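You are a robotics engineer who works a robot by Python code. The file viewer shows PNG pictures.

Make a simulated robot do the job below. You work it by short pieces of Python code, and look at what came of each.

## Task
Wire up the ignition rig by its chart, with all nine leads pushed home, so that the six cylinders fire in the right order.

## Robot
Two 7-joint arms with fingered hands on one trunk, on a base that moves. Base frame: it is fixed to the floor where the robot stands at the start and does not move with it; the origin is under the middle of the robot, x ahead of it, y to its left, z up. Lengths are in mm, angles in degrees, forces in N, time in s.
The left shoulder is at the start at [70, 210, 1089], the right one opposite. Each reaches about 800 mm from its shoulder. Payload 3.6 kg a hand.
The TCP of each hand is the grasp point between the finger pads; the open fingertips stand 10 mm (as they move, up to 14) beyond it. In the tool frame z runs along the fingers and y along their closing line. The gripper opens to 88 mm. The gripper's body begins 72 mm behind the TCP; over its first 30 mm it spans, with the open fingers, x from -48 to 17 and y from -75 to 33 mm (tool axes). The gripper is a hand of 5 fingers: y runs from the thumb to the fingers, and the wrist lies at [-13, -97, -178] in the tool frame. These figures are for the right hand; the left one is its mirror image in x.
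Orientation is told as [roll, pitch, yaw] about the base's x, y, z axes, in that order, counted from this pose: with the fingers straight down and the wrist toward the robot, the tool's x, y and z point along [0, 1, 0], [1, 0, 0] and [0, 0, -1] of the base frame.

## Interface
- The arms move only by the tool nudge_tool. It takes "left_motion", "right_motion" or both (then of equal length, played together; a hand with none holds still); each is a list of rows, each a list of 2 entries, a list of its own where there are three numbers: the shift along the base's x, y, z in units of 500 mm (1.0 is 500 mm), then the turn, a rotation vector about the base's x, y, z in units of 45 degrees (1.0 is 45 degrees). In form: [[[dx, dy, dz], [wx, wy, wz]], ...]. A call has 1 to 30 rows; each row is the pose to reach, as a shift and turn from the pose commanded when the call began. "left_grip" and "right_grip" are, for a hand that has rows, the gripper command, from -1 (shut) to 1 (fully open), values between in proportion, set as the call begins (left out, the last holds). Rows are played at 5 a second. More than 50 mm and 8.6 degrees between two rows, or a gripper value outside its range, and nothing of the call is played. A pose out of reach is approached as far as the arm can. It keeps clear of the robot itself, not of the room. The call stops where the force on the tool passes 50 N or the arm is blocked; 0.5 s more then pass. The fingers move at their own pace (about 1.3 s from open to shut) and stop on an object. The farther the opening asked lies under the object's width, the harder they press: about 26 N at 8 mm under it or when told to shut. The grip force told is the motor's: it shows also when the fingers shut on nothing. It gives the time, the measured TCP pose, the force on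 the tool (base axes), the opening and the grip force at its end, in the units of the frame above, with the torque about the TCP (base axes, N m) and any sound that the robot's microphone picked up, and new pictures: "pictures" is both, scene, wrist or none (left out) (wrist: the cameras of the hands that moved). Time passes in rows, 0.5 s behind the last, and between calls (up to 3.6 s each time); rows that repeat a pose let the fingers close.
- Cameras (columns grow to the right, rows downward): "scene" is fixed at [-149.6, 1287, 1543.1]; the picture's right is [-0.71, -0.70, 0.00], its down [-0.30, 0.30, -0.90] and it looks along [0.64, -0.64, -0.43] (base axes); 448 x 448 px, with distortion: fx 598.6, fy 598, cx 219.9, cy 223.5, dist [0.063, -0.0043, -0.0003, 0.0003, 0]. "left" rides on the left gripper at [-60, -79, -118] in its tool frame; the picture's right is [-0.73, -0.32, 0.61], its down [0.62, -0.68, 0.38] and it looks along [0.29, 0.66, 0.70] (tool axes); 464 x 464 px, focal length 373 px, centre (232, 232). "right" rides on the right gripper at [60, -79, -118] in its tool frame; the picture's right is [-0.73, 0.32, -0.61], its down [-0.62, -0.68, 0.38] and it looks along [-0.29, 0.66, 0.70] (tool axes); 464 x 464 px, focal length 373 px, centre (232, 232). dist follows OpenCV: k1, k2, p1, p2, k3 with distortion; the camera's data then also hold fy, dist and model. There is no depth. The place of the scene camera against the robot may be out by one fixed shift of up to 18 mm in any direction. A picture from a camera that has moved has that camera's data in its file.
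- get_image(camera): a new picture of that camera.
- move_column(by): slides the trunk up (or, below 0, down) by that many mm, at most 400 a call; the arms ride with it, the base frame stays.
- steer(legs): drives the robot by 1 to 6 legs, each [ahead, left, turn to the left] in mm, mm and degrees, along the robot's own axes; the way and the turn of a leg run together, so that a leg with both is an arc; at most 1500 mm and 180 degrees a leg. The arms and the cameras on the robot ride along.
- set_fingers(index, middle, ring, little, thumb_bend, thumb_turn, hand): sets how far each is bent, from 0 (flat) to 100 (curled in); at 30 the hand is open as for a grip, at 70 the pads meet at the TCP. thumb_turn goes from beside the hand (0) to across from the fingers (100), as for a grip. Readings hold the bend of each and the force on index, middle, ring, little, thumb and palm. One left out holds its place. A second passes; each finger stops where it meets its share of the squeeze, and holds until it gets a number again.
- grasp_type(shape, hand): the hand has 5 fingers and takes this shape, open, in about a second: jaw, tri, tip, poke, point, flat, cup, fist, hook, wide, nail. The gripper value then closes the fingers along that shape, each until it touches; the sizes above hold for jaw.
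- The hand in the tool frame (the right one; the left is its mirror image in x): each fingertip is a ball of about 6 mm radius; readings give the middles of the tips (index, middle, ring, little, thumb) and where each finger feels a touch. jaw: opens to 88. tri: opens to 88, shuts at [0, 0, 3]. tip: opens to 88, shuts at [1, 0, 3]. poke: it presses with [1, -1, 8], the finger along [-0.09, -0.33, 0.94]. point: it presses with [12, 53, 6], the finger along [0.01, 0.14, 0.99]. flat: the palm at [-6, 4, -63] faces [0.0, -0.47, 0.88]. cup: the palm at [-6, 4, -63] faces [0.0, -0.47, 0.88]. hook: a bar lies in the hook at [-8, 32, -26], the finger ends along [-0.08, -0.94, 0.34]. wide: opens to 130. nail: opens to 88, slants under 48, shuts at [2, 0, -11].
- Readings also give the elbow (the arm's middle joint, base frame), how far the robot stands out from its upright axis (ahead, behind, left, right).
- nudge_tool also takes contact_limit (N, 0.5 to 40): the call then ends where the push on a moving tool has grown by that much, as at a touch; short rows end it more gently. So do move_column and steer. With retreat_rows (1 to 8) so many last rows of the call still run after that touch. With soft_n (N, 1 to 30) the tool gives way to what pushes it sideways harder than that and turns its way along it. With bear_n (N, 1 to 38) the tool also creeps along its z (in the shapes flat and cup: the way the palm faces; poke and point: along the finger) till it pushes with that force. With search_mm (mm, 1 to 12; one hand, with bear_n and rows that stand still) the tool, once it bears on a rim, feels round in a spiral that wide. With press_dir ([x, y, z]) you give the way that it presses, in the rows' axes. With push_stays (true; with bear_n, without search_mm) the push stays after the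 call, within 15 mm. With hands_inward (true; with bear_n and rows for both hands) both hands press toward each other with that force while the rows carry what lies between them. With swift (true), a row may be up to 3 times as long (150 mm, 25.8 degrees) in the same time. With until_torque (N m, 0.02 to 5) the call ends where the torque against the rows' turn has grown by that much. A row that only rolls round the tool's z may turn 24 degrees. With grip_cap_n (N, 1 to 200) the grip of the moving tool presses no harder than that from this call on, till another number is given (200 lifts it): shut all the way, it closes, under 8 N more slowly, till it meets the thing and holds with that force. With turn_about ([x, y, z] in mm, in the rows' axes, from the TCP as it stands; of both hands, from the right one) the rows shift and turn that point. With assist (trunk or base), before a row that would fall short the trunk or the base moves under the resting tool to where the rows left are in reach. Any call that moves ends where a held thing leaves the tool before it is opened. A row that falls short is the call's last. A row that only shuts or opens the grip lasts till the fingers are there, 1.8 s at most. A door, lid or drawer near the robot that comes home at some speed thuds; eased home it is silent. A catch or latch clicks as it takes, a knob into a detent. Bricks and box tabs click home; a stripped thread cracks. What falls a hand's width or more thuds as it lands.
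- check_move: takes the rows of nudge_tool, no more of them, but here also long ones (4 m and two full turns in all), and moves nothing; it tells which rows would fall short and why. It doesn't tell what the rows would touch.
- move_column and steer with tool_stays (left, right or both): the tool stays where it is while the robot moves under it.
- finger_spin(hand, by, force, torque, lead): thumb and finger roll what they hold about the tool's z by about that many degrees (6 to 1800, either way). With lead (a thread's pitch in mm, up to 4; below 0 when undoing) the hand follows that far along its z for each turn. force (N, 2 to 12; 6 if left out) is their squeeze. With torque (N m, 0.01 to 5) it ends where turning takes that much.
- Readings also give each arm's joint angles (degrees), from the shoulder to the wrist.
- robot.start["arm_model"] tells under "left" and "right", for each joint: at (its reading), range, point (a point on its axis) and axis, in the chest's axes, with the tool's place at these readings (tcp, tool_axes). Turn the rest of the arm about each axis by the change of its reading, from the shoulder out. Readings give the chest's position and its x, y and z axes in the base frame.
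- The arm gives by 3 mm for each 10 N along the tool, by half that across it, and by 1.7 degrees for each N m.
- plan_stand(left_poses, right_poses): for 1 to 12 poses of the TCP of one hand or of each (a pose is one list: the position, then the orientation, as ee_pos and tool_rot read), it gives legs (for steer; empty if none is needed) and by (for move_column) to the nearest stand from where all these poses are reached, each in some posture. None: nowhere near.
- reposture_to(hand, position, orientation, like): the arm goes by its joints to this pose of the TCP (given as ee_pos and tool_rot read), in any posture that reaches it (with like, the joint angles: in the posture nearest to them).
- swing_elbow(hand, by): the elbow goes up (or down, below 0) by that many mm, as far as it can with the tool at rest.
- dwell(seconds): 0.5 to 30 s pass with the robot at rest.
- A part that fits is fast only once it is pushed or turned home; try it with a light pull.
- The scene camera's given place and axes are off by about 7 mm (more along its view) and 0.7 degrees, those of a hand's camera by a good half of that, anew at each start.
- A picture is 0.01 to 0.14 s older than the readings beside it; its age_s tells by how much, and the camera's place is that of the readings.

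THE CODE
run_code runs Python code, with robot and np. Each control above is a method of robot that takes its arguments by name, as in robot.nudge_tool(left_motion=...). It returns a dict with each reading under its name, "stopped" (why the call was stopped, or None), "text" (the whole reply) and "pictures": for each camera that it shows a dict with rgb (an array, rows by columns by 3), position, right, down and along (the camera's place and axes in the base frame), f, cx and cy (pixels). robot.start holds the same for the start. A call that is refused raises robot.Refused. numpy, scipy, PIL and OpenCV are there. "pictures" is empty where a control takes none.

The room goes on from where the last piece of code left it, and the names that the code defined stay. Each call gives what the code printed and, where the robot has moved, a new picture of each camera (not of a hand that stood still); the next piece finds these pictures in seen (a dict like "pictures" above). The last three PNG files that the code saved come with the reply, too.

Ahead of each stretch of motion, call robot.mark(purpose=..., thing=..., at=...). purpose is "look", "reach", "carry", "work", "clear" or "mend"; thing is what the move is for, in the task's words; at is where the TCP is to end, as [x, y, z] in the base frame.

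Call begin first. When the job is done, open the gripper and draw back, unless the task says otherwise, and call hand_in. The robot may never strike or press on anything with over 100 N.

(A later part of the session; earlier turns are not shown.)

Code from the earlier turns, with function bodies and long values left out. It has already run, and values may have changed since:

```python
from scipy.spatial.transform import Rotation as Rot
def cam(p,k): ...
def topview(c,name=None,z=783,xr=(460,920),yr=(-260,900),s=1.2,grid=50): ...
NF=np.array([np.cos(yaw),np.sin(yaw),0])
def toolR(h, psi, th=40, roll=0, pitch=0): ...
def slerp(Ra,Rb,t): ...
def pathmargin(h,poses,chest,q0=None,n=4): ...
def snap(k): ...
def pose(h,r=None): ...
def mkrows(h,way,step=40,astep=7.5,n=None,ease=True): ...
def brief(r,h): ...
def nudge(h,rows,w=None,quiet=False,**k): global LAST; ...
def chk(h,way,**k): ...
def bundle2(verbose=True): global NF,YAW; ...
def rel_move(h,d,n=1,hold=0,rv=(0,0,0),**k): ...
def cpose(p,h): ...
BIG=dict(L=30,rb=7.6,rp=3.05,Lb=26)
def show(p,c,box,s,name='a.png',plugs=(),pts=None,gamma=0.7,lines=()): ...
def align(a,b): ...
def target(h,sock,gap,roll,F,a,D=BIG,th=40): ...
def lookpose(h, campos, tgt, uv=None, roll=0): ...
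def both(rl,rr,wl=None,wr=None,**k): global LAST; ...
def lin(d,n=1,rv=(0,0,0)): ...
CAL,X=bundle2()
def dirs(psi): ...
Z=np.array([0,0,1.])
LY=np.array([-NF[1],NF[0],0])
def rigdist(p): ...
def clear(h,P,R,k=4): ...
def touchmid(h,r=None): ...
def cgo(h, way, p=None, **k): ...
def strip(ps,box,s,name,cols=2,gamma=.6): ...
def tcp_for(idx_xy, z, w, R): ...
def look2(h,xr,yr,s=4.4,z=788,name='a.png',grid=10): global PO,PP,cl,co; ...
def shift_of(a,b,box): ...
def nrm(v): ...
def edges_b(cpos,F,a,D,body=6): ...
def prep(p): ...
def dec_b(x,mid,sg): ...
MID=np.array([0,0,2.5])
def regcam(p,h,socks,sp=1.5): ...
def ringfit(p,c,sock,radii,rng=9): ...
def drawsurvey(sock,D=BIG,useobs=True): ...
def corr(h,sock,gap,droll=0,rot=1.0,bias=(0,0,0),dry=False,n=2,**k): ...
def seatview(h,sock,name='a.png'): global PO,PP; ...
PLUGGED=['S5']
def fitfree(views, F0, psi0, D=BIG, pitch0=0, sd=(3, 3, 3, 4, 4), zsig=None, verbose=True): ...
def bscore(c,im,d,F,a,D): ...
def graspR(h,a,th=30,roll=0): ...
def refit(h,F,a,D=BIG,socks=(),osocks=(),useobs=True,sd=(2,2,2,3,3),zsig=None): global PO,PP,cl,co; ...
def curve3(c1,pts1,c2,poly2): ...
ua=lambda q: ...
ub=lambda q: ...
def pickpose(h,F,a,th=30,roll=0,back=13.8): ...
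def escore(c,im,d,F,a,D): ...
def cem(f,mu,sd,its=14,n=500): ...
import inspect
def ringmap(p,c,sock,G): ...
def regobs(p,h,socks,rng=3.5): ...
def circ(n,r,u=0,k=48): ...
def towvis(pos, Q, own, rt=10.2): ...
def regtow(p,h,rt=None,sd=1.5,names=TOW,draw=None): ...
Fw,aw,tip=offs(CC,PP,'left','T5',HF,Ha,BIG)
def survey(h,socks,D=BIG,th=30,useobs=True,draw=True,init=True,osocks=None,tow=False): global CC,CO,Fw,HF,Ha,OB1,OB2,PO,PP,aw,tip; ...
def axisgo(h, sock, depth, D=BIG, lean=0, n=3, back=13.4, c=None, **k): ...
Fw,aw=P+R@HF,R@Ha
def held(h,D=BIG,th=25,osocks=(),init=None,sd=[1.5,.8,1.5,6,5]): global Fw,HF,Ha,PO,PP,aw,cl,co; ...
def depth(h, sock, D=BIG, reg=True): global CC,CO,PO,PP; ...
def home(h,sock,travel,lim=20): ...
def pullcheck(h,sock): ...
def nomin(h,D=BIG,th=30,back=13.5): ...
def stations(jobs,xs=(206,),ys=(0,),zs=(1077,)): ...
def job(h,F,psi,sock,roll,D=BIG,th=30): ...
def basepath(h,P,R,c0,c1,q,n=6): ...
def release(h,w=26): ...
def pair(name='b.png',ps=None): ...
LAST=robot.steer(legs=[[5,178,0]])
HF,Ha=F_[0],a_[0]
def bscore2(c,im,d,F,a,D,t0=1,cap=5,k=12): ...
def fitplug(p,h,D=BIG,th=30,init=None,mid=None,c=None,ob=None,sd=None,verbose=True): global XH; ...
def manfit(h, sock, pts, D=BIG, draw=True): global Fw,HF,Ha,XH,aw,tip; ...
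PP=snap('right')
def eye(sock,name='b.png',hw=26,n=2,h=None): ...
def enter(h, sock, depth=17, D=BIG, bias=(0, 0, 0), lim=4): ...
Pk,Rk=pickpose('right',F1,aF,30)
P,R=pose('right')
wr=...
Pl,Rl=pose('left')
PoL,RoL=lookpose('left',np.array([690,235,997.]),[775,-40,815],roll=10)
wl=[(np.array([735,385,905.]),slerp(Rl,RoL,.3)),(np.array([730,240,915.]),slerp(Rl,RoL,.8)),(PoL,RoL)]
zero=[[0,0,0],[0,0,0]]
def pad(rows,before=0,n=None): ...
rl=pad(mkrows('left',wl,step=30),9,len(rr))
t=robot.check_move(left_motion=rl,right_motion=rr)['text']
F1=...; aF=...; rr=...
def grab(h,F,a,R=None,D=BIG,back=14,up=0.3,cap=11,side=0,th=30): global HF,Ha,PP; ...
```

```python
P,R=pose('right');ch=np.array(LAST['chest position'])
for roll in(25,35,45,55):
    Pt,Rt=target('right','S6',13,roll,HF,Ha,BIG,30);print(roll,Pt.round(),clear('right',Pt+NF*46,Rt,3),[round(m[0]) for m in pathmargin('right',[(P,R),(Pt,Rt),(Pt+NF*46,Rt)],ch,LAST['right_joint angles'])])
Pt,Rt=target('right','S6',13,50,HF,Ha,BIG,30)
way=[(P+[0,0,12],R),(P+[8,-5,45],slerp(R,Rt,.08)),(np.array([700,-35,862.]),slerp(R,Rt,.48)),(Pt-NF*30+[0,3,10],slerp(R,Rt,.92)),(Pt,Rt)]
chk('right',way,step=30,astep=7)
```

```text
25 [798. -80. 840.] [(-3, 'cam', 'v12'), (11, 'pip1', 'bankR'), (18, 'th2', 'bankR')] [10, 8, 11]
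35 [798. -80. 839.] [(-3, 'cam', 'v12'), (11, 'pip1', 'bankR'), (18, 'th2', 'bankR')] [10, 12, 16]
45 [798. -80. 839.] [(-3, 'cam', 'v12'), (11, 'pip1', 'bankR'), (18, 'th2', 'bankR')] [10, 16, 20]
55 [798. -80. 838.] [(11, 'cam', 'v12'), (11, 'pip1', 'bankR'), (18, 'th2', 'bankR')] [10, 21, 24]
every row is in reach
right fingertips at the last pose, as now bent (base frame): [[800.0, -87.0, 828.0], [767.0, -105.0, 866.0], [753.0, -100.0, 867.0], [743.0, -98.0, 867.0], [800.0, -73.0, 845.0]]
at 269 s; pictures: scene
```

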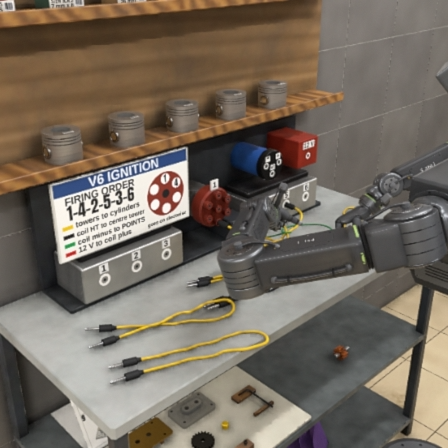

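```python
Pt,Rt=target('right','S6',13,45,HF,Ha,BIG,30)
way=[(P+[0,0,12],R),(P+[8,-5,45],slerp(R,Rt,.08)),(np.array([700,-35,862.]),slerp(R,Rt,.48)),(Pt-NF*30+[0,3,10],slerp(R,Rt,.92)),(Pt,Rt)]
robot.mark(purpose='carry',thing='yellow lead for cylinder 6, first plug to socket 6',at=Pt.round().tolist())
cgo('right',way,p=PP,step=30,astep=7)
survey('right',['S6'],BIG,th=30);pair()
```

```text
stop: None | t 274.1 pos [797.8, -79.5, 838.9] rot [28.5, 44.7, -95.8] F [-0.3, -0.6, -0.3] T [-0.01, -0.03, 0.0] w 11.3 gf 11.0
  J [99.5, 57.2, -113.0, 100.7, -104.2, 57.0, -16.2] tips [1.0, 12.2, 2.8] [-0.4, -10.3, 1.9] ff [9.6, 0.1, 0.0, 0.1, 9.5, 0.0]
  > right_touch: [[1.4, 9.7, 2.5], -, -, -, [0.4, -6.6, 1.7]]
  > right joints allow a turn about the tool's z of: [230.0, -60.0]
right S6 [-6.8 -3.4] 1.67; cam shift [-2.8  0.8 -1. ] [0.01 0.05 0.01] res 0.2
left joint shift [ 3.3 -0.5] {'S6': np.float64(1.61)}
plug fit [behind,dy,dn,tilt,yaw] [14.  -1.   0.7 33.9 -7.2] score [120.6]
tip rel socket: in -15.3 left 5.0 up 0.6 | axis yaw 5.4 pitch 1.4
plug fit [behind,dy,dn,tilt,yaw] [14.6  0.3  2.7 33.3 -7.8] score [231.8, 231.8, 231.7]
tip rel socket: in -14.9 left 5.5 up -1.2 | axis yaw 5.4 pitch 2.2
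at 274 s; pictures: scene, right, a.png, b.png
```

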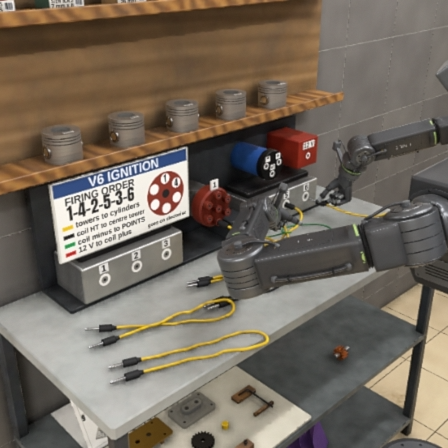

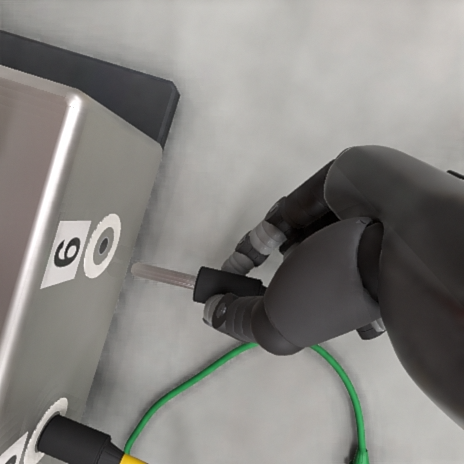

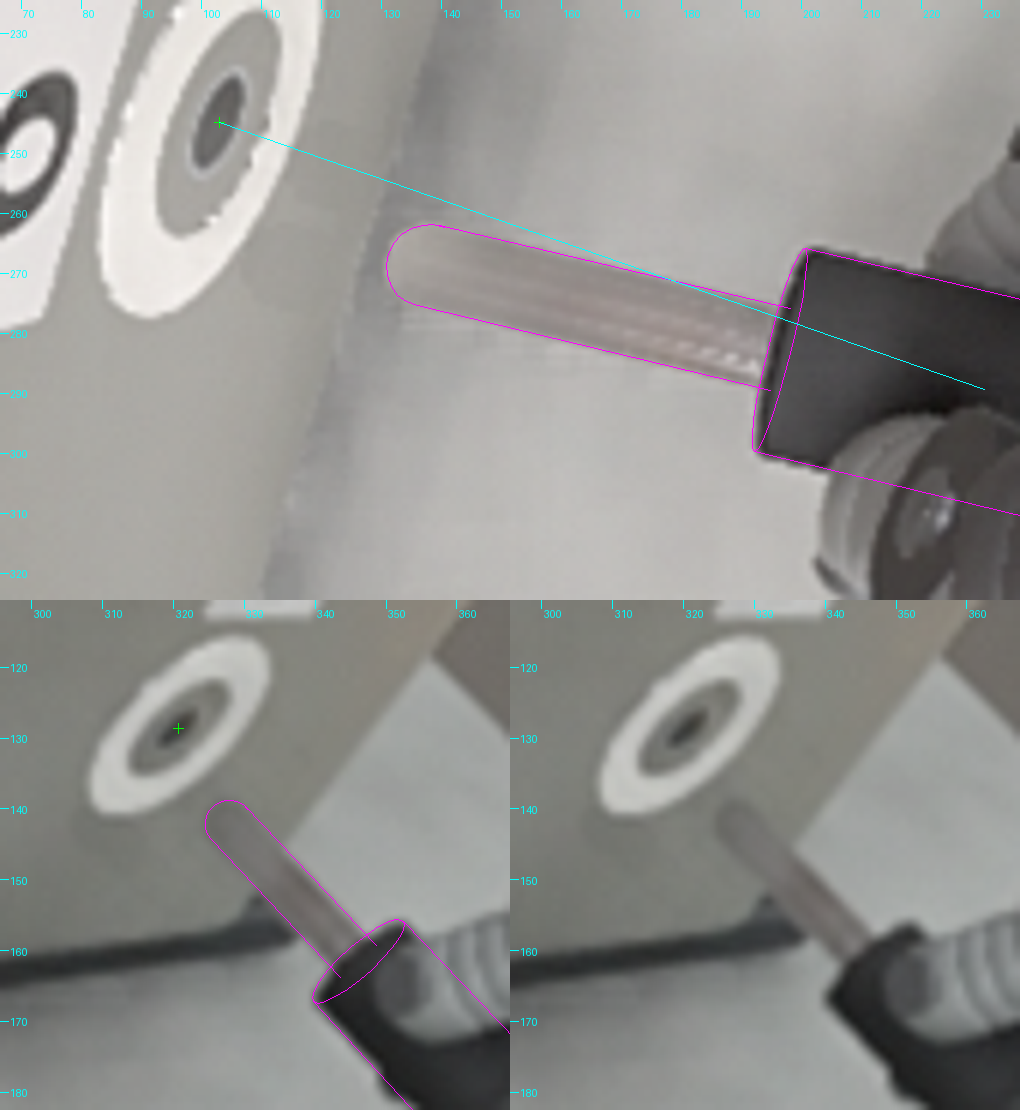

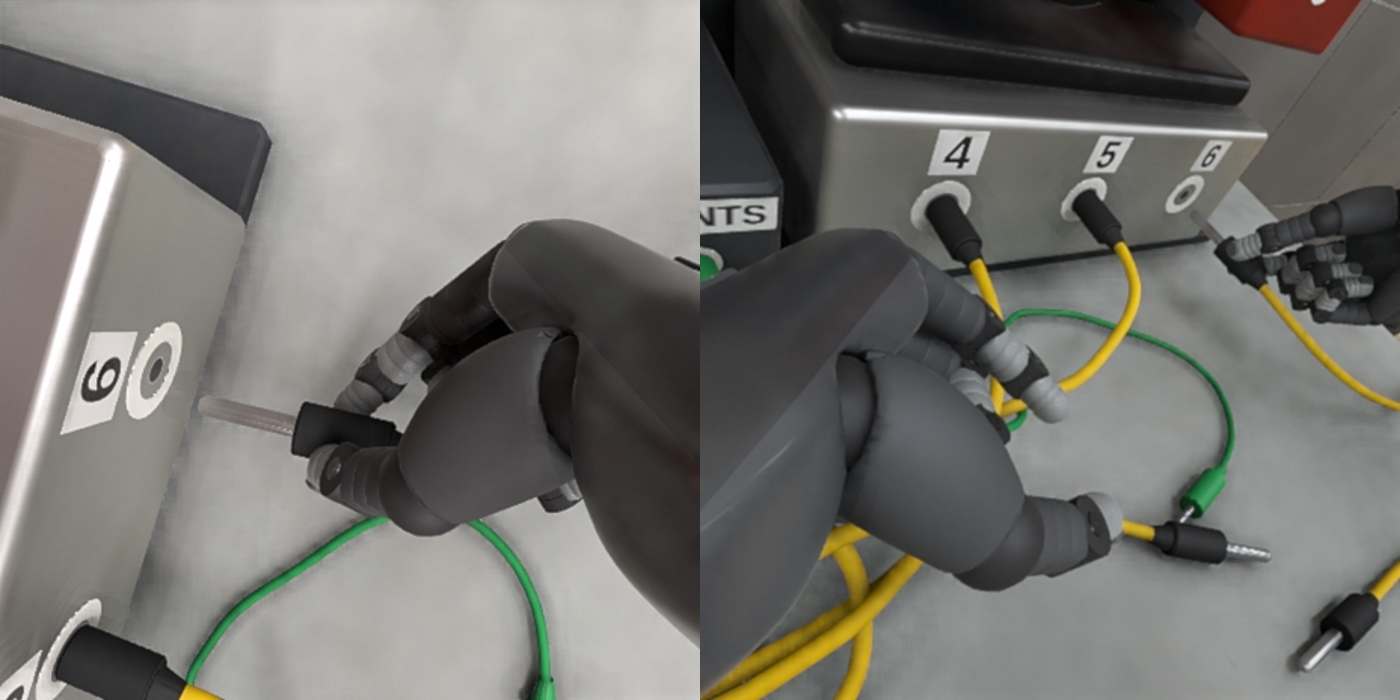

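```python
regobs.__defaults__=(5.5,)
corr('right','S6',2.5)
survey('right',['S6'],BIG,th=33)
```

```text
shift [11.9 -1.7  2.9] turn [ 0.1  2.2 -5.4]
stop: None | t 278.8 pos [810.1, -82.8, 841.4] rot [25.4, 44.5, -103.7] F [0.0, 0.0, -0.1] T [-0.05, 0.0, 0.03] w 10.4 gf 11.3
  J [99.5, 54.1, -112.1, 96.5, -101.6, 60.3, -12.8] tips [1.6, 12.5, 3.6] [-0.8, -9.7, 1.5] ff [9.9, 0.0, 0.1, 0.1, 9.8, 0.0]
  > right_touch: [[0.5, 9.1, 2.7], -, -, -, [0.2, -6.5, 3.1]]
  > right joints allow a turn about the tool's z of: [230.0, -60.0]
right S6 [-0.8 -1.8] 1.60; cam shift [-0.4  0.7  0. ] [0.01 0.01 0.01] res 0.0
left joint shift [ 2.9  -0.65] {'S6': np.float64(1.45)}
plug fit [behind,dy,dn,tilt,yaw] [ 13.3  -1.3   0.3  43.5 -15.5] score [106.3]
tip rel socket: in -3.6 left 7.8 up 0.3 | axis yaw 12.3 pitch -1.6
plug fit [behind,dy,dn,tilt,yaw] [ 14.1   0.    2.1  42.9 -16.1] score [214.9, 215.0, 215.0]
tip rel socket: in -3.3 left 8.3 up -1.3 | axis yaw 12.2 pitch -0.8
at 279 s; pictures: scene, right, a.png
```

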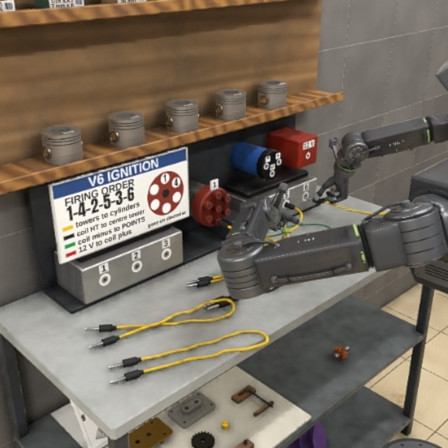

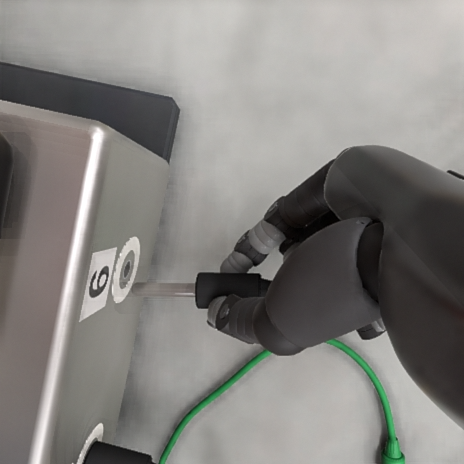

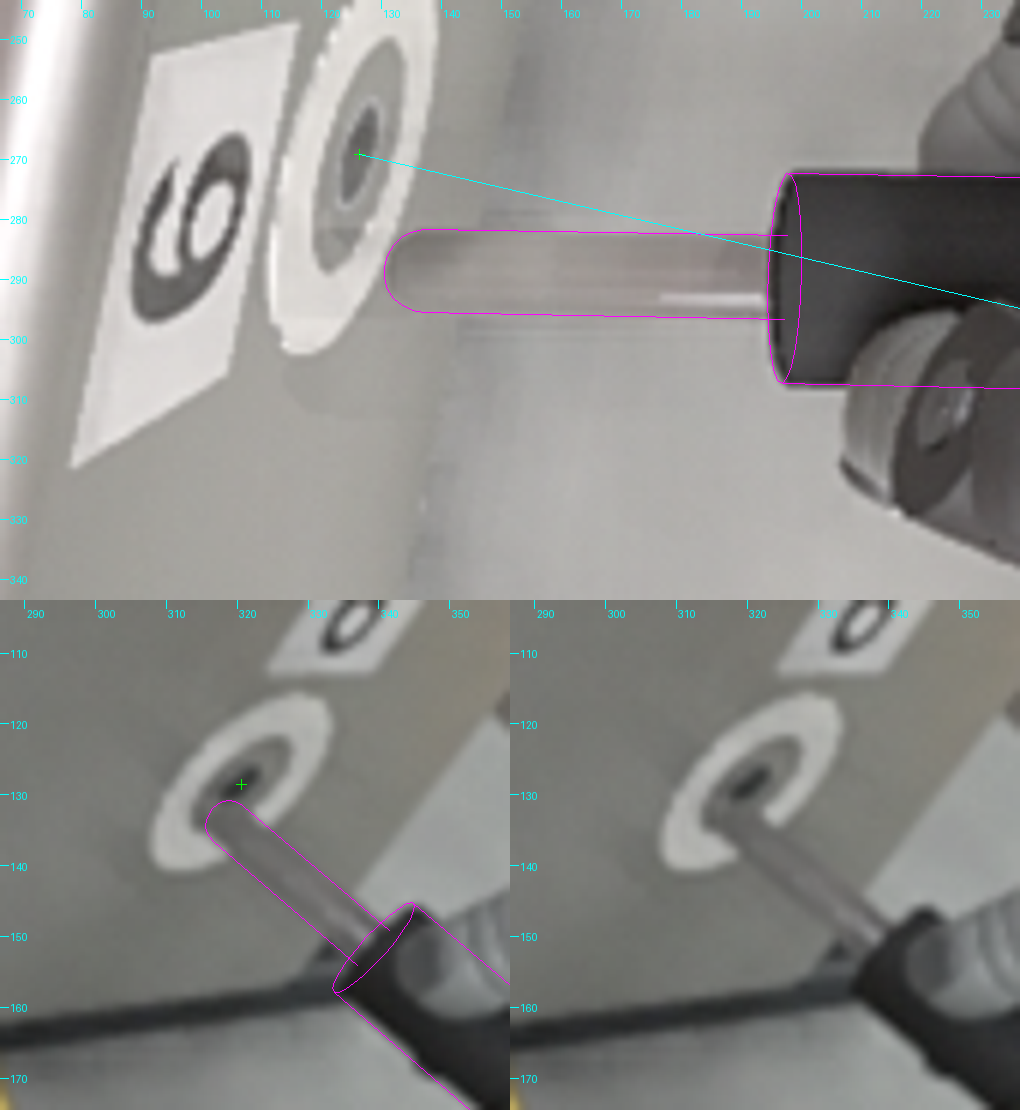

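```python
survey('right',['S6'],BIG,th=43,draw=False)
corr('right','S6',2.0,rot=0)
survey('right',['S6'],BIG,th=43);print(robot.get_image(camera='scene')['text'][:60])
```

```text
right S6 [-0.5 -2.1] 1.59; cam shift [-0.4  0.8  0.1] [0.01 0.01 0.01] res 0.1
left joint shift [ 3.05 -0.65] {'S6': np.float64(1.44)}
plug fit [behind,dy,dn,tilt,yaw] [ 13.2  -1.5   0.1  44.  -14.6] score [109.0]
tip rel socket: in -3.7 left 7.4 up -0.1 | axis yaw 12.0 pitch -2.6
plug fit [behind,dy,dn,tilt,yaw] [ 14.1   0.    2.1  43.  -15.4] score [216.7, 216.7, 216.7]
tip rel socket: in -3.3 left 7.9 up -1.7 | axis yaw 11.9 pitch -1.4
shift [ 1.  -7.9  1.7] turn [0. 0. 0.]
stop: None | t 285.1 pos [810.7, -91.6, 843.3] rot [25.2, 44.8, -103.7] F [0.1, -0.8, -0.2] T [0.03, -0.03, -0.02] w 10.3 gf 11.0
  J [99.5, 54.9, -111.9, 95.7, -100.9, 60.2, -14.5] tips [1.6, 12.5, 3.6] [-0.8, -9.7, 1.5] ff [9.8, 0.0, 0.0, 0.1, 9.9, 0.0]
  > right_touch: [[1.0, 9.8, 2.6], -, -, -, [-0.6, -5.2, 2.9]]
  > right joints allow a turn about the tool's z of: [230.0, -60.0]
right S6 [-4.7 -2.1] 1.46; cam shift [-2.   0.6 -0.4] [0.01 0.03 0.01] res 0.1
left joint shift [ 3.  -0.5] {'S6': np.float64(1.51)}
plug fit [behind,dy,dn,tilt,yaw] [ 13.2  -1.5   0.1  45.5 -13.3] score [113.6]
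tip rel socket: in -1.9 left -0.6 up 0.2 | axis yaw 12.3 pitch -4.5
plug fit [behind,dy,dn,tilt,yaw] [ 14.3   0.2   2.3  44.1 -14.2] score [225.3, 225.4, 225.4]
tip rel socket: in -1.4 left -0.3 up -1.3 | axis yaw 11.9 pitch -2.9
taken
at 287 s; pictures: scene, right, a.png
```

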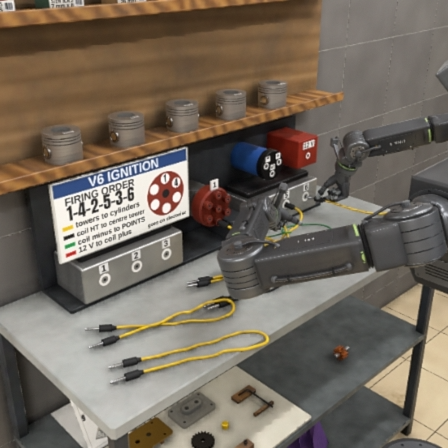

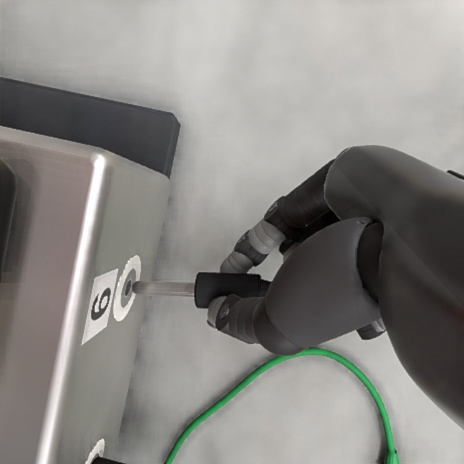

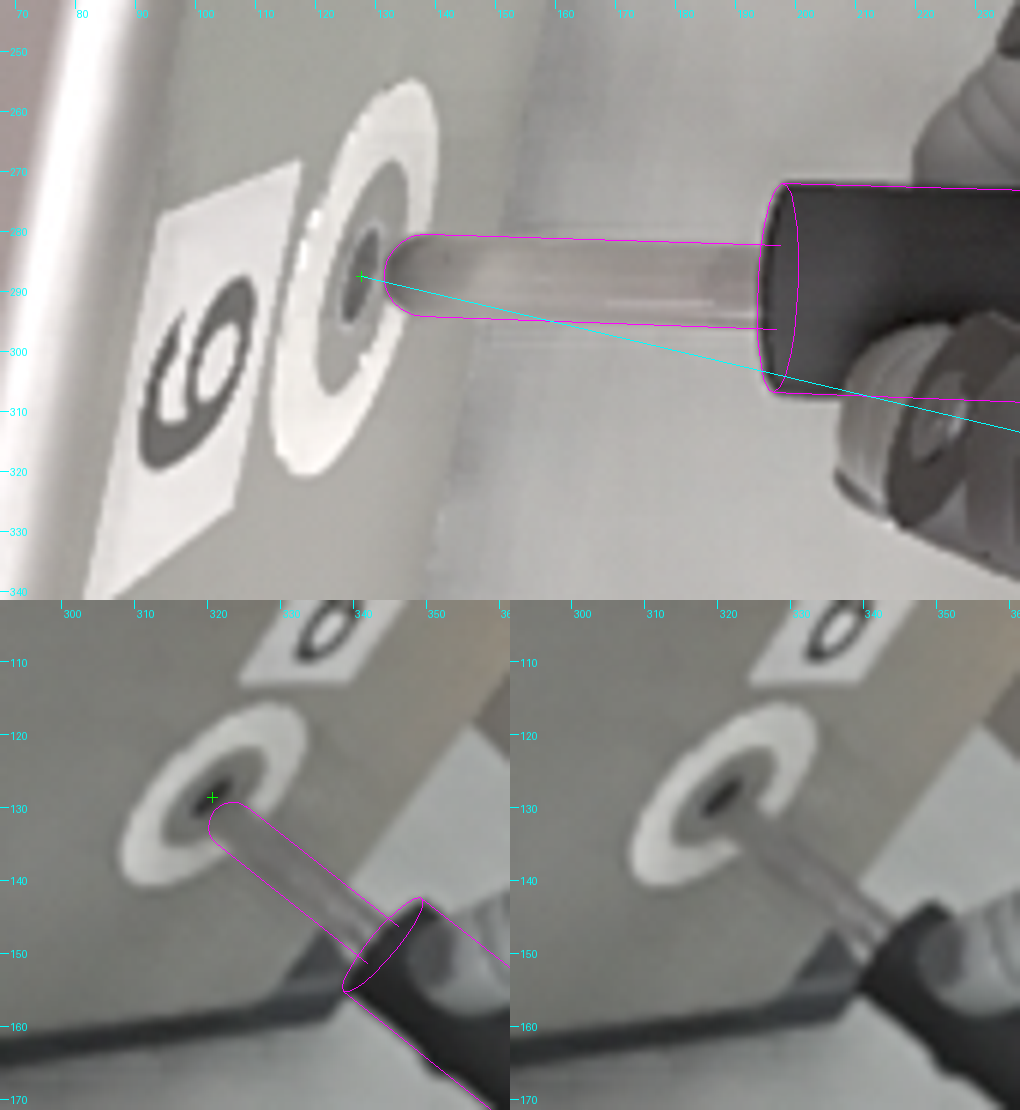

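```python
def enter(h,sock,depth=17,D=BIG,bias=(0,0,0),lim=4):
    # from the last survey: centre the tip, then slide in while the pinch comes onto the socket's axis
    e=X[sock]+np.array(bias)-(tip-aw*D['rp']*.8);gap=e@NF-D['rp']*.8;lat=e-NF*(e@NF);tail=(aw-NF*(aw@NF))*(D['L']+13.5-D['rp'])
    if D is BIG: prof=[(1.5,0),(4,.05),(5.5,.4),(7,.75),(9.5,1),(13,1),(depth,1)] if np.linalg.norm(tail)>3.5 else [(1.5,0),(4.5,.1),(8,.8),(12,1),(depth,1)]
    else: prof=[(1,0),(2.4,.1),(3.3,.6),(4.3,1),(depth,1)]
    rows=[[((lat+NF*max(gap-1.2,gap*.3))/500).tolist(),[0,0,0]]]+[[((lat+NF*(gap+k)+tail*t)/500).tolist(),[0,0,0]] for k,t in prof]
    return nudge(h,rows,contact_limit=lim)
robot.mark(purpose='work',thing='push the yellow plug into socket 6',at=[845,-82,840])
enter('right','S6',18,lim=5)
F,a,P,R=depth('right','S6',d0=17,sd=2.5);print((P+R@MID-X['S6'])@np.array([NF,LY,Z]).T,clear('right',P+NF*16,R))
```

```text
stop: stopped in row 8 (right hand): the force on the tool changed by as much as was asked; the commanded pose now lies on the row's line, as far along as the tool got | t 289.4 pos [827.7, -82.2, 841.1] rot [25.2, 44.7, -103.9] F [2.9, -0.6, -1.2] T [0.0, 0.01, -0.04] w 11.6 gf 10.6
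  J [98.4, 51.7, -111.1, 91.8, -100.0, 60.1, -15.2] tips [3.4, 11.9, 2.9] [0.7, -10.0, 2.5] ff [11.0, 0.1, 0.1, 0.0, 10.0, 0.0]
  > right_touch: [[2.3, 8.7, 3.2], -, -, -, [0.9, -6.0, 2.5]]
  > right joints allow a turn about the tool's z of: [310.0, -60.0]
  > stopped in row 8 (right hand): the force on the tool changed by as much as was asked; the commanded pose now lies on the row's line, as far along as the tool got
left joint shift [ 1.2 -1.2] {'S6': np.float64(1.23)}
right S6 [-3.6 -1.4] 1.15; cam shift [-1.5  0.3 -0.2] [0.   0.03 0.01] res 0.1
depth 16.4 yaw 1.3 pitch -0.5
body centre in tool [ 1.  -1.4  2.8] axis [ 0.81 -0.15  0.56]
[-28.34566277  -1.23924566  -0.85256921] [(-4, 'cam', 'v12'), (16, 'pip1', 'bankR'), (18, 'th2', 'bankR'), (27, 'th1', 'bankR')]
at 289 s; pictures: scene, right, a.png
```

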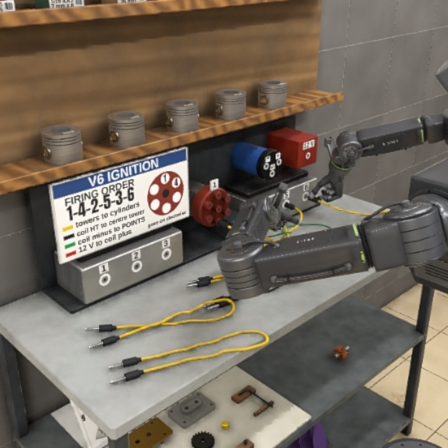

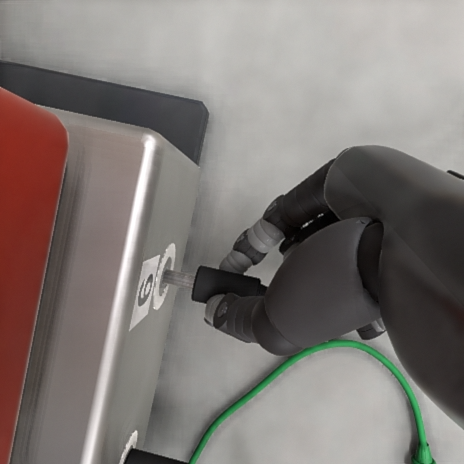

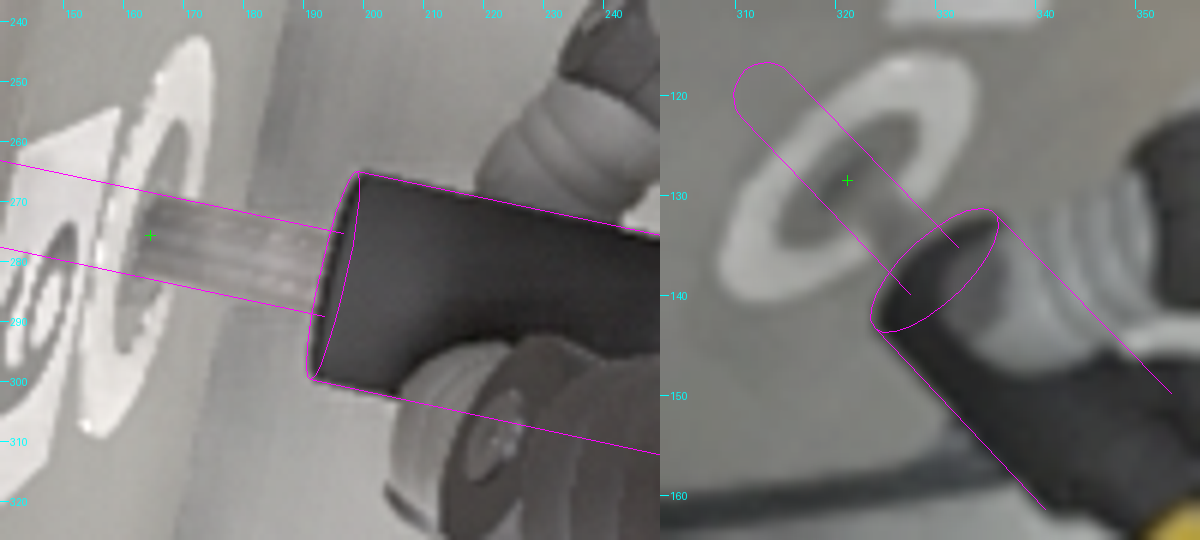

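```python
def square(h,F,a,P,R,sock,th,roll,D=BIG,fwd=1.5,**k):
    # turn the hand about the pinch and bring the plug's body onto the socket's axis
    M=P+R@MID;t=(M-F)@a;B=F+a*t;e=B-X[sock];off=-(e-NF*(e@NF))
    Rn=toolR(h,YAW,th,roll);rv=np.degrees(Rot.from_matrix(Rn@R.T).as_rotvec());d=M+off+NF*fwd-Rn@MID-P
    print('square: shift',d.round(1),'turn',rv.round(1),clear(h,P+d+NF*(-(e@NF)+t+3),Rn,3))
    return rel_move(h,d,n=max(1,int(np.ceil(np.linalg.norm(rv)/4))),rv=rv,**k)
def pushhome(h,sock,left,cap=23,peak=27,bias=(0,0,0)):
    f=max(-(np.array(LAST[h+'_wrist_force'])@NF),-3);L=left+(20-f)*.45+1.5
    n=max(4,int(L/3.5));rows=[zero]*2+lin(NF*L+np.array(bias),n)
    r=nudge(h,rows,w=0,grip_cap_n=cap,contact_limit=peak-f);seatview(h,sock);return 'snap' in r['text']
square('right',F,a,P,R,'S6',40,45,contact_limit=8)
print(pushhome('right','S6',12.5))
```

```text
square: shift [ 1.3  0.6 -0.5] turn [ -1.  -10.4   0.9] [(13, 'pip1', 'bankR'), (21, 'cam', 'v12'), (24, 'th2', 'bankR')]
stop: None | t 290.7 pos [827.0, -80.9, 841.7] rot [39.8, 45.1, -92.6] F [0.7, -1.7, -0.5] T [-0.01, 0.04, -0.03] w 9.5 gf 11.1
  J [97.0, 55.5, -112.1, 99.6, -115.6, 53.3, -5.0] tips [2.3, 11.8, 3.6] [0.6, -9.3, 2.8] ff [11.7, 0.0, 0.0, 0.0, 9.7, 0.0]
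  > right_touch: [[1.8, 9.5, 3.0], -, -, -, [1.0, -5.2, 2.5]]
  > right joints allow a turn about the tool's z of: [240.0, -40.0]
stop: None | t 292.9 pos [845.0, -84.1, 842.4] rot [39.3, 45.0, -93.0] F [-13.5, -1.4, 1.7] T [-0.01, 0.11, -0.05] w 7.8 gf 23.4
  J [96.1, 52.5, -111.3, 93.5, -112.3, 52.5, -8.9] tips [-0.4, 11.8, 3.1] [-2.4, -9.2, 2.3] ff [23.2, 0.1, 0.0, 0.0, 23.2, 0.1]
  > right_touch: [[0.1, 9.4, 2.9], -, -, -, [-3.5, -4.3, 2.1]]
  > right joints allow a turn about the tool's z of: [330.0, -40.0]
  > heard: snap
True
at 293 s; pictures: scene, right, a.png
```

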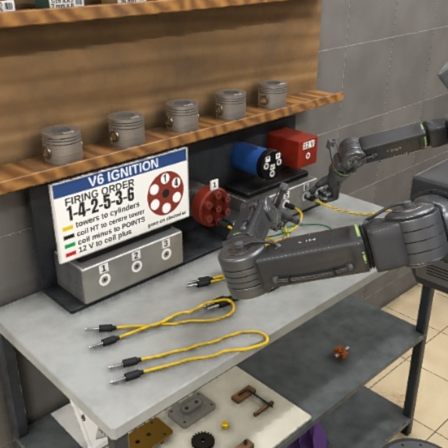

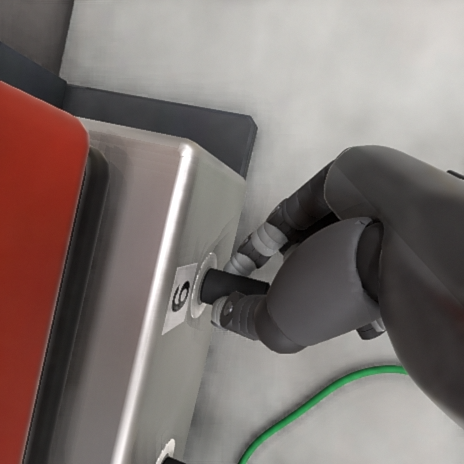

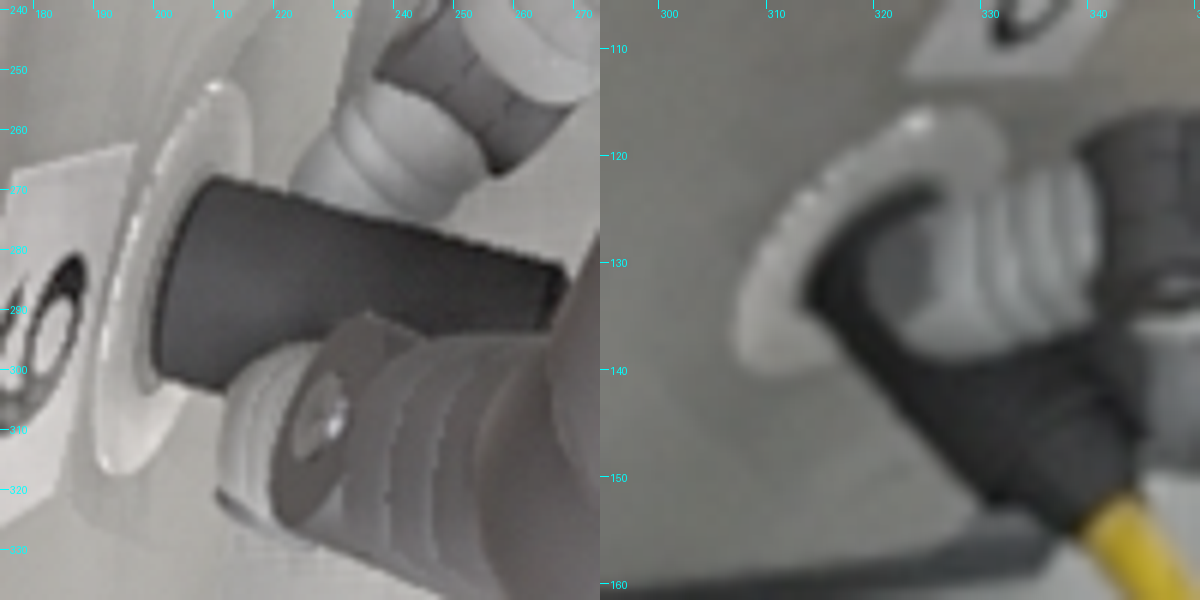

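```python
pullcheck('right','S6');seatview('right','S6');PLUGGED.append('S6')
J=[job('right',(790,455,788),88,'S3',40),job('right',(768,455,788),88,'T3',35),job('right',(798,721,788),53,'S2',40),job('right',(751,748,788),76,'T2',45),job('right',(665,758,788),65,'S1',40),job('right',(700,465,788),72,'TC',25)]
stations(J,xs=(210,),ys=(520,570,620,670),zs=(1077,1140))
PS=snap('scene');cs=cam(PS,'scene');topview(cs,'b.png',z=786,xr=(500,900),yr=(250,880),s=2.1,grid=50)
```

```text
stop: None | t 294.5 pos [841.5, -81.8, 841.5] rot [39.9, 45.0, -92.5] F [8.0, -1.1, 0.8] T [0.0, 0.0, -0.05] w 7.7 gf 22.8
  J [96.2, 53.8, -111.2, 95.8, -114.2, 52.7, -7.2] tips [-0.6, 10.7, 3.1] [0.4, -9.8, 2.3] ff [22.2, 0.1, 0.1, 0.0, 21.8, 0.0]
  > right_touch: [[0.2, 8.7, 2.5], -, -, -, [-0.2, -6.2, 1.5]]
  > right joints allow a turn about the tool's z of: [240.0, -40.0]
pull 8.0 N
S3 40 [(9, 'pip1', 'bankL'), (19, 'th2', 'bankL'), (22, 'cam', 'chart'), (23, 'k1', 'bankL')]
T3 35 [(2, 'pip2', 'plugT5'), (7, 'pip3', 'plugT5'), (9, 'pip1', 'plugT5'), (9, 'pip1', 'tow')]
S2 40 [(9, 'pip1', 'bankL'), (19, 'th2', 'bankL'), (21, 'k1', 'bankL'), (22, 'cam', 'chart')]
T2 45 [(19, 'th2', 'tow'), (24, 'pip1', 'tow'), (27, 'th1', 'tow'), (31, 'pip2', 'tow')]
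S1 40 [(9, 'pip1', 'bankL'), (19, 'th2', 'bankL'), (21, 'k1', 'bankL'), (22, 'cam', 'chart')]
TC 25 [(9, 'pip1', 'tow'), (19, 'th2', 'tow'), (23, 'pip2', 'tow'), (24, 'k1', 'tow')]
(8, 210, 670, 1077, [16.0, 12.0, 13.0, 12.0, 9.0, 8.0])
(7, 210, 620, 1077, [16.0, 11.0, 14.0, 16.0, 10.0, 7.0])
(7, 210, 570, 1077, [16.0, 12.0, 13.0, 17.0, 9.0, 7.0])
(5, 210, 670, 1140, [19.0, 16.0, 15.0, 5.0, 7.0, 10.0])
(4, 210, 620, 1140, [18.0, 15.0, 15.0, 8.0, 8.0, 4.0])
(2, 210, 520, 1077, [17.0, 12.0, 5.0, 13.0, 2.0, 4.0])
(-1, 210, 570, 1140, [18.0, 14.0, 12.0, 13.0, 8.0, -1.0])
(-1, 210, 520, 1140, [18.0, 14.0, 2.0, 11.0, 2.0, -1.0])
at 294 s; pictures: scene, right, a.png, b.png
```

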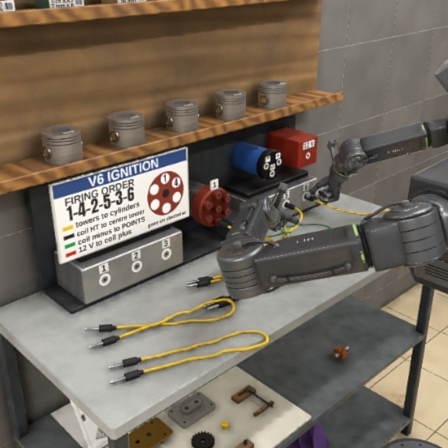

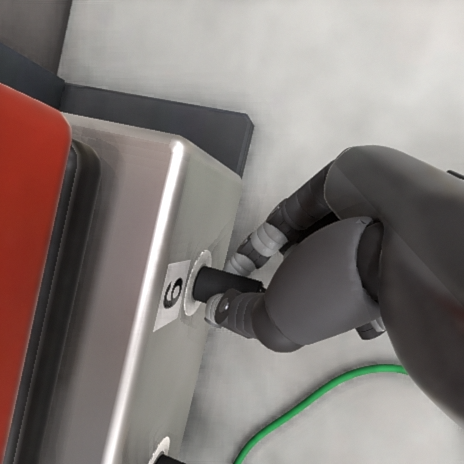

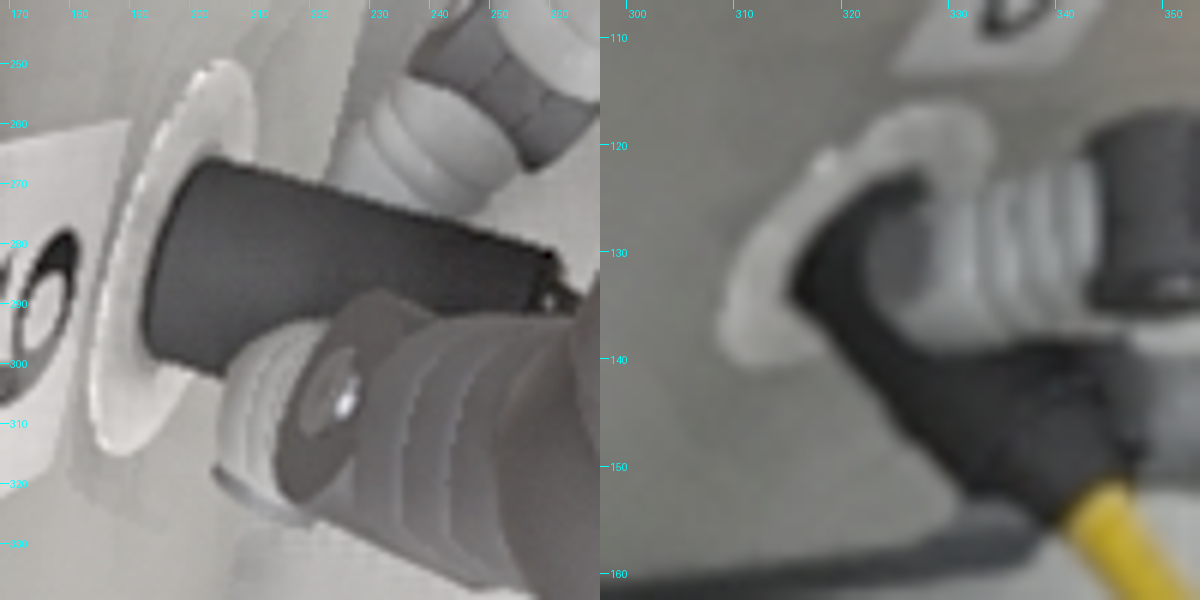

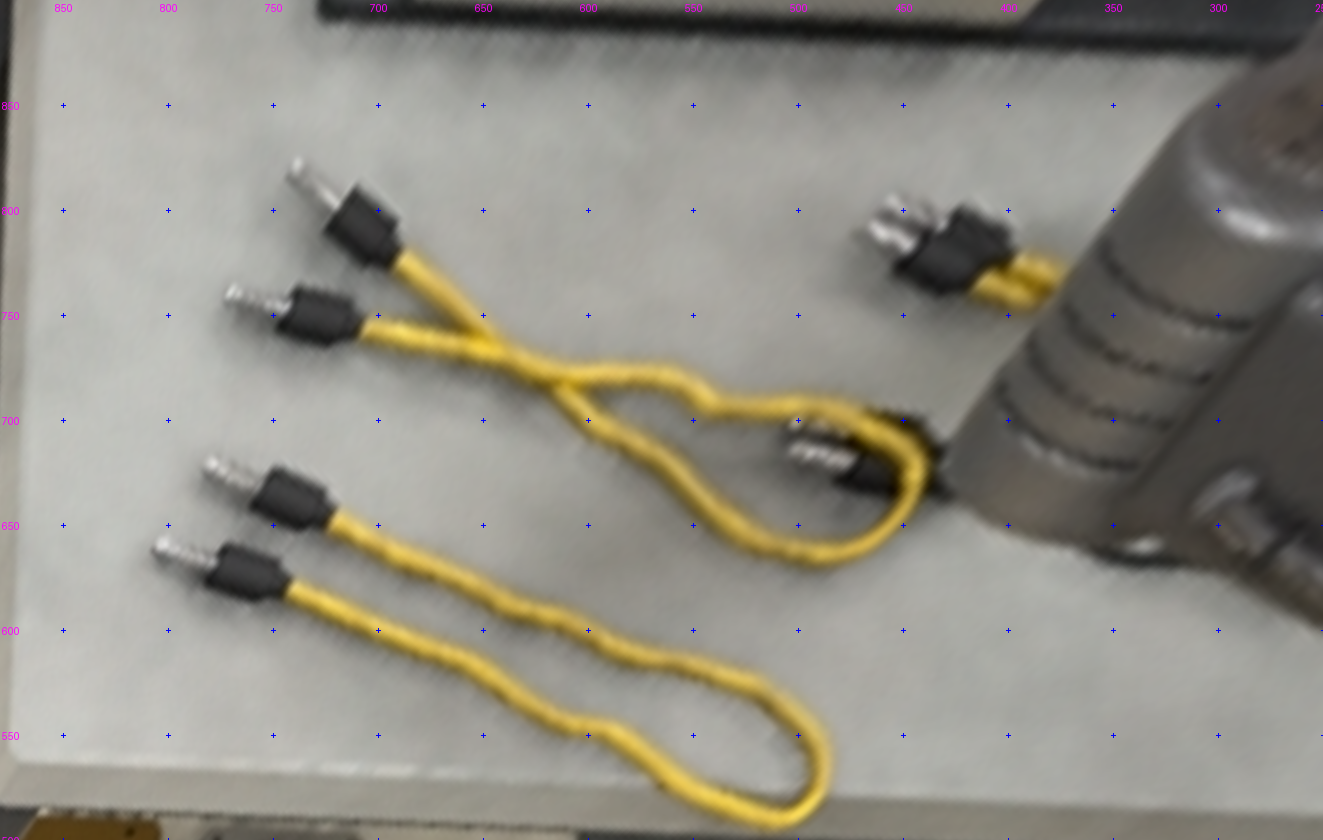

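```python
exec(inspect.getsource(pullcheck).replace('L=f*0.5+4.5','L=f*0.42+3.3'))
P,R=pose('right');Rk=toolR('right',64,30)
wr=[(P-R[:,2]*40,R),(np.array([785,-85,895.]),slerp(R,Rk,.45)),(np.array([765,-55,905.]),Rk)]
PoL,RoL=lookpose('left',np.array([690,740,955.]),[825,400,835],roll=15);print(PoL.round(),clear('left',PoL,RoL,2))
wl=[(np.array([PoL[0],PoL[1]-460,918.]),RoL)]
chk('right',wr);chk('left',wl)
robot.mark(purpose='clear',thing='plug in socket 6',at=wr[-1][0].tolist())
release('right',24)
rr=mkrows('right',wr);both(mkrows('left',wl,n=len(rr)),rr,wr=26)
robot.mark(purpose='reach',thing='yellow lead for cylinder 3, first plug',at=[765,405,905])
LAST=robot.steer(legs=[[0,460,0]]);brief(LAST,'right');print(LAST['robot x, y, heading'],LAST['chest position'],LAST['left_ee_pos'])
look2('right',(730,840),(370,500),s=5,z=788.3);pair()
```

```text
[744. 629. 862.] [(54, 'pip4', 'table'), (56, 'k4', 'table')]
every row is in reach
right fingertips at the last pose, as now bent (base frame): [[772.0, -59.0, 903.0], [747.0, -82.0, 944.0], [738.0, -95.0, 942.0], [733.0, -104.0, 941.0], [754.0, -51.0, 904.0]]
every row is in reach
left fingertips at the last pose, as now bent (base frame): [[760.0, 161.0, 919.0], [751.0, 208.0, 926.0], [753.0, 220.0, 915.0], [754.0, 228.0, 909.0], [723.0, 173.0, 917.0]]
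stop: None | t 299.2 pos [744.2, 169.8, 917.0] rot [-69.4, -2.9, -17.2] F [-0.2, 0.6, 0.3] T [0.01, 0.0, -0.01] w 28.2 gf 0.0
  J [58.4, 41.7, -66.6, 99.0, 107.3, -24.8, 33.4] tips [-0.2, 19.5, 3.3] [0.0, -19.7, 2.4] ff [0.0, 0.1, 0.0, 0.0, 0.0, 0.0]
  > left joints allow a turn about the tool's z of: [80.0, -120.0]
  > right joints allow a turn about the tool's z of: [110.0, -40.0]
stop: None | t 299.2 pos [764.9, -57.5, 904.1] rot [30.4, 0.1, -25.8] F [0.0, -1.0, 0.2] T [-0.02, 0.01, -0.02] w 26.0 gf 0.1
  J [111.8, 66.1, -119.5, 117.6, -127.0, 47.0, -74.8] tips [0.4, 19.0, 2.7] [-0.2, -19.6, 3.4] ff [0.0, 0.0, 0.0, 0.0, 0.0, 0.0]
  > left joints allow a turn about the tool's z of: [80.0, -120.0]
  > right joints allow a turn about the tool's z of: [110.0, -40.0]
stop: None | t 302.1 pos [764.0, 401.9, 903.2] rot [30.4, 0.2, -25.8] F [0.1, -0.7, 0.9] T [0.05, -0.01, 0.01] w 26.0 gf 0.0
  J [111.8, 66.0, -119.5, 117.5, -127.0, 47.1, -74.8] tips [0.4, 19.0, 2.7] [-0.2, -19.6, 3.4] ff [0.0, 0.0, 0.0, 0.0, 0.0, 0.1]
[212.7, 638.4, 0.2] [211.6, 639.8, 1070.9] [744.3, 630.1, 915.1]
at 302 s; pictures: scene, right, left, a.png, b.png
```

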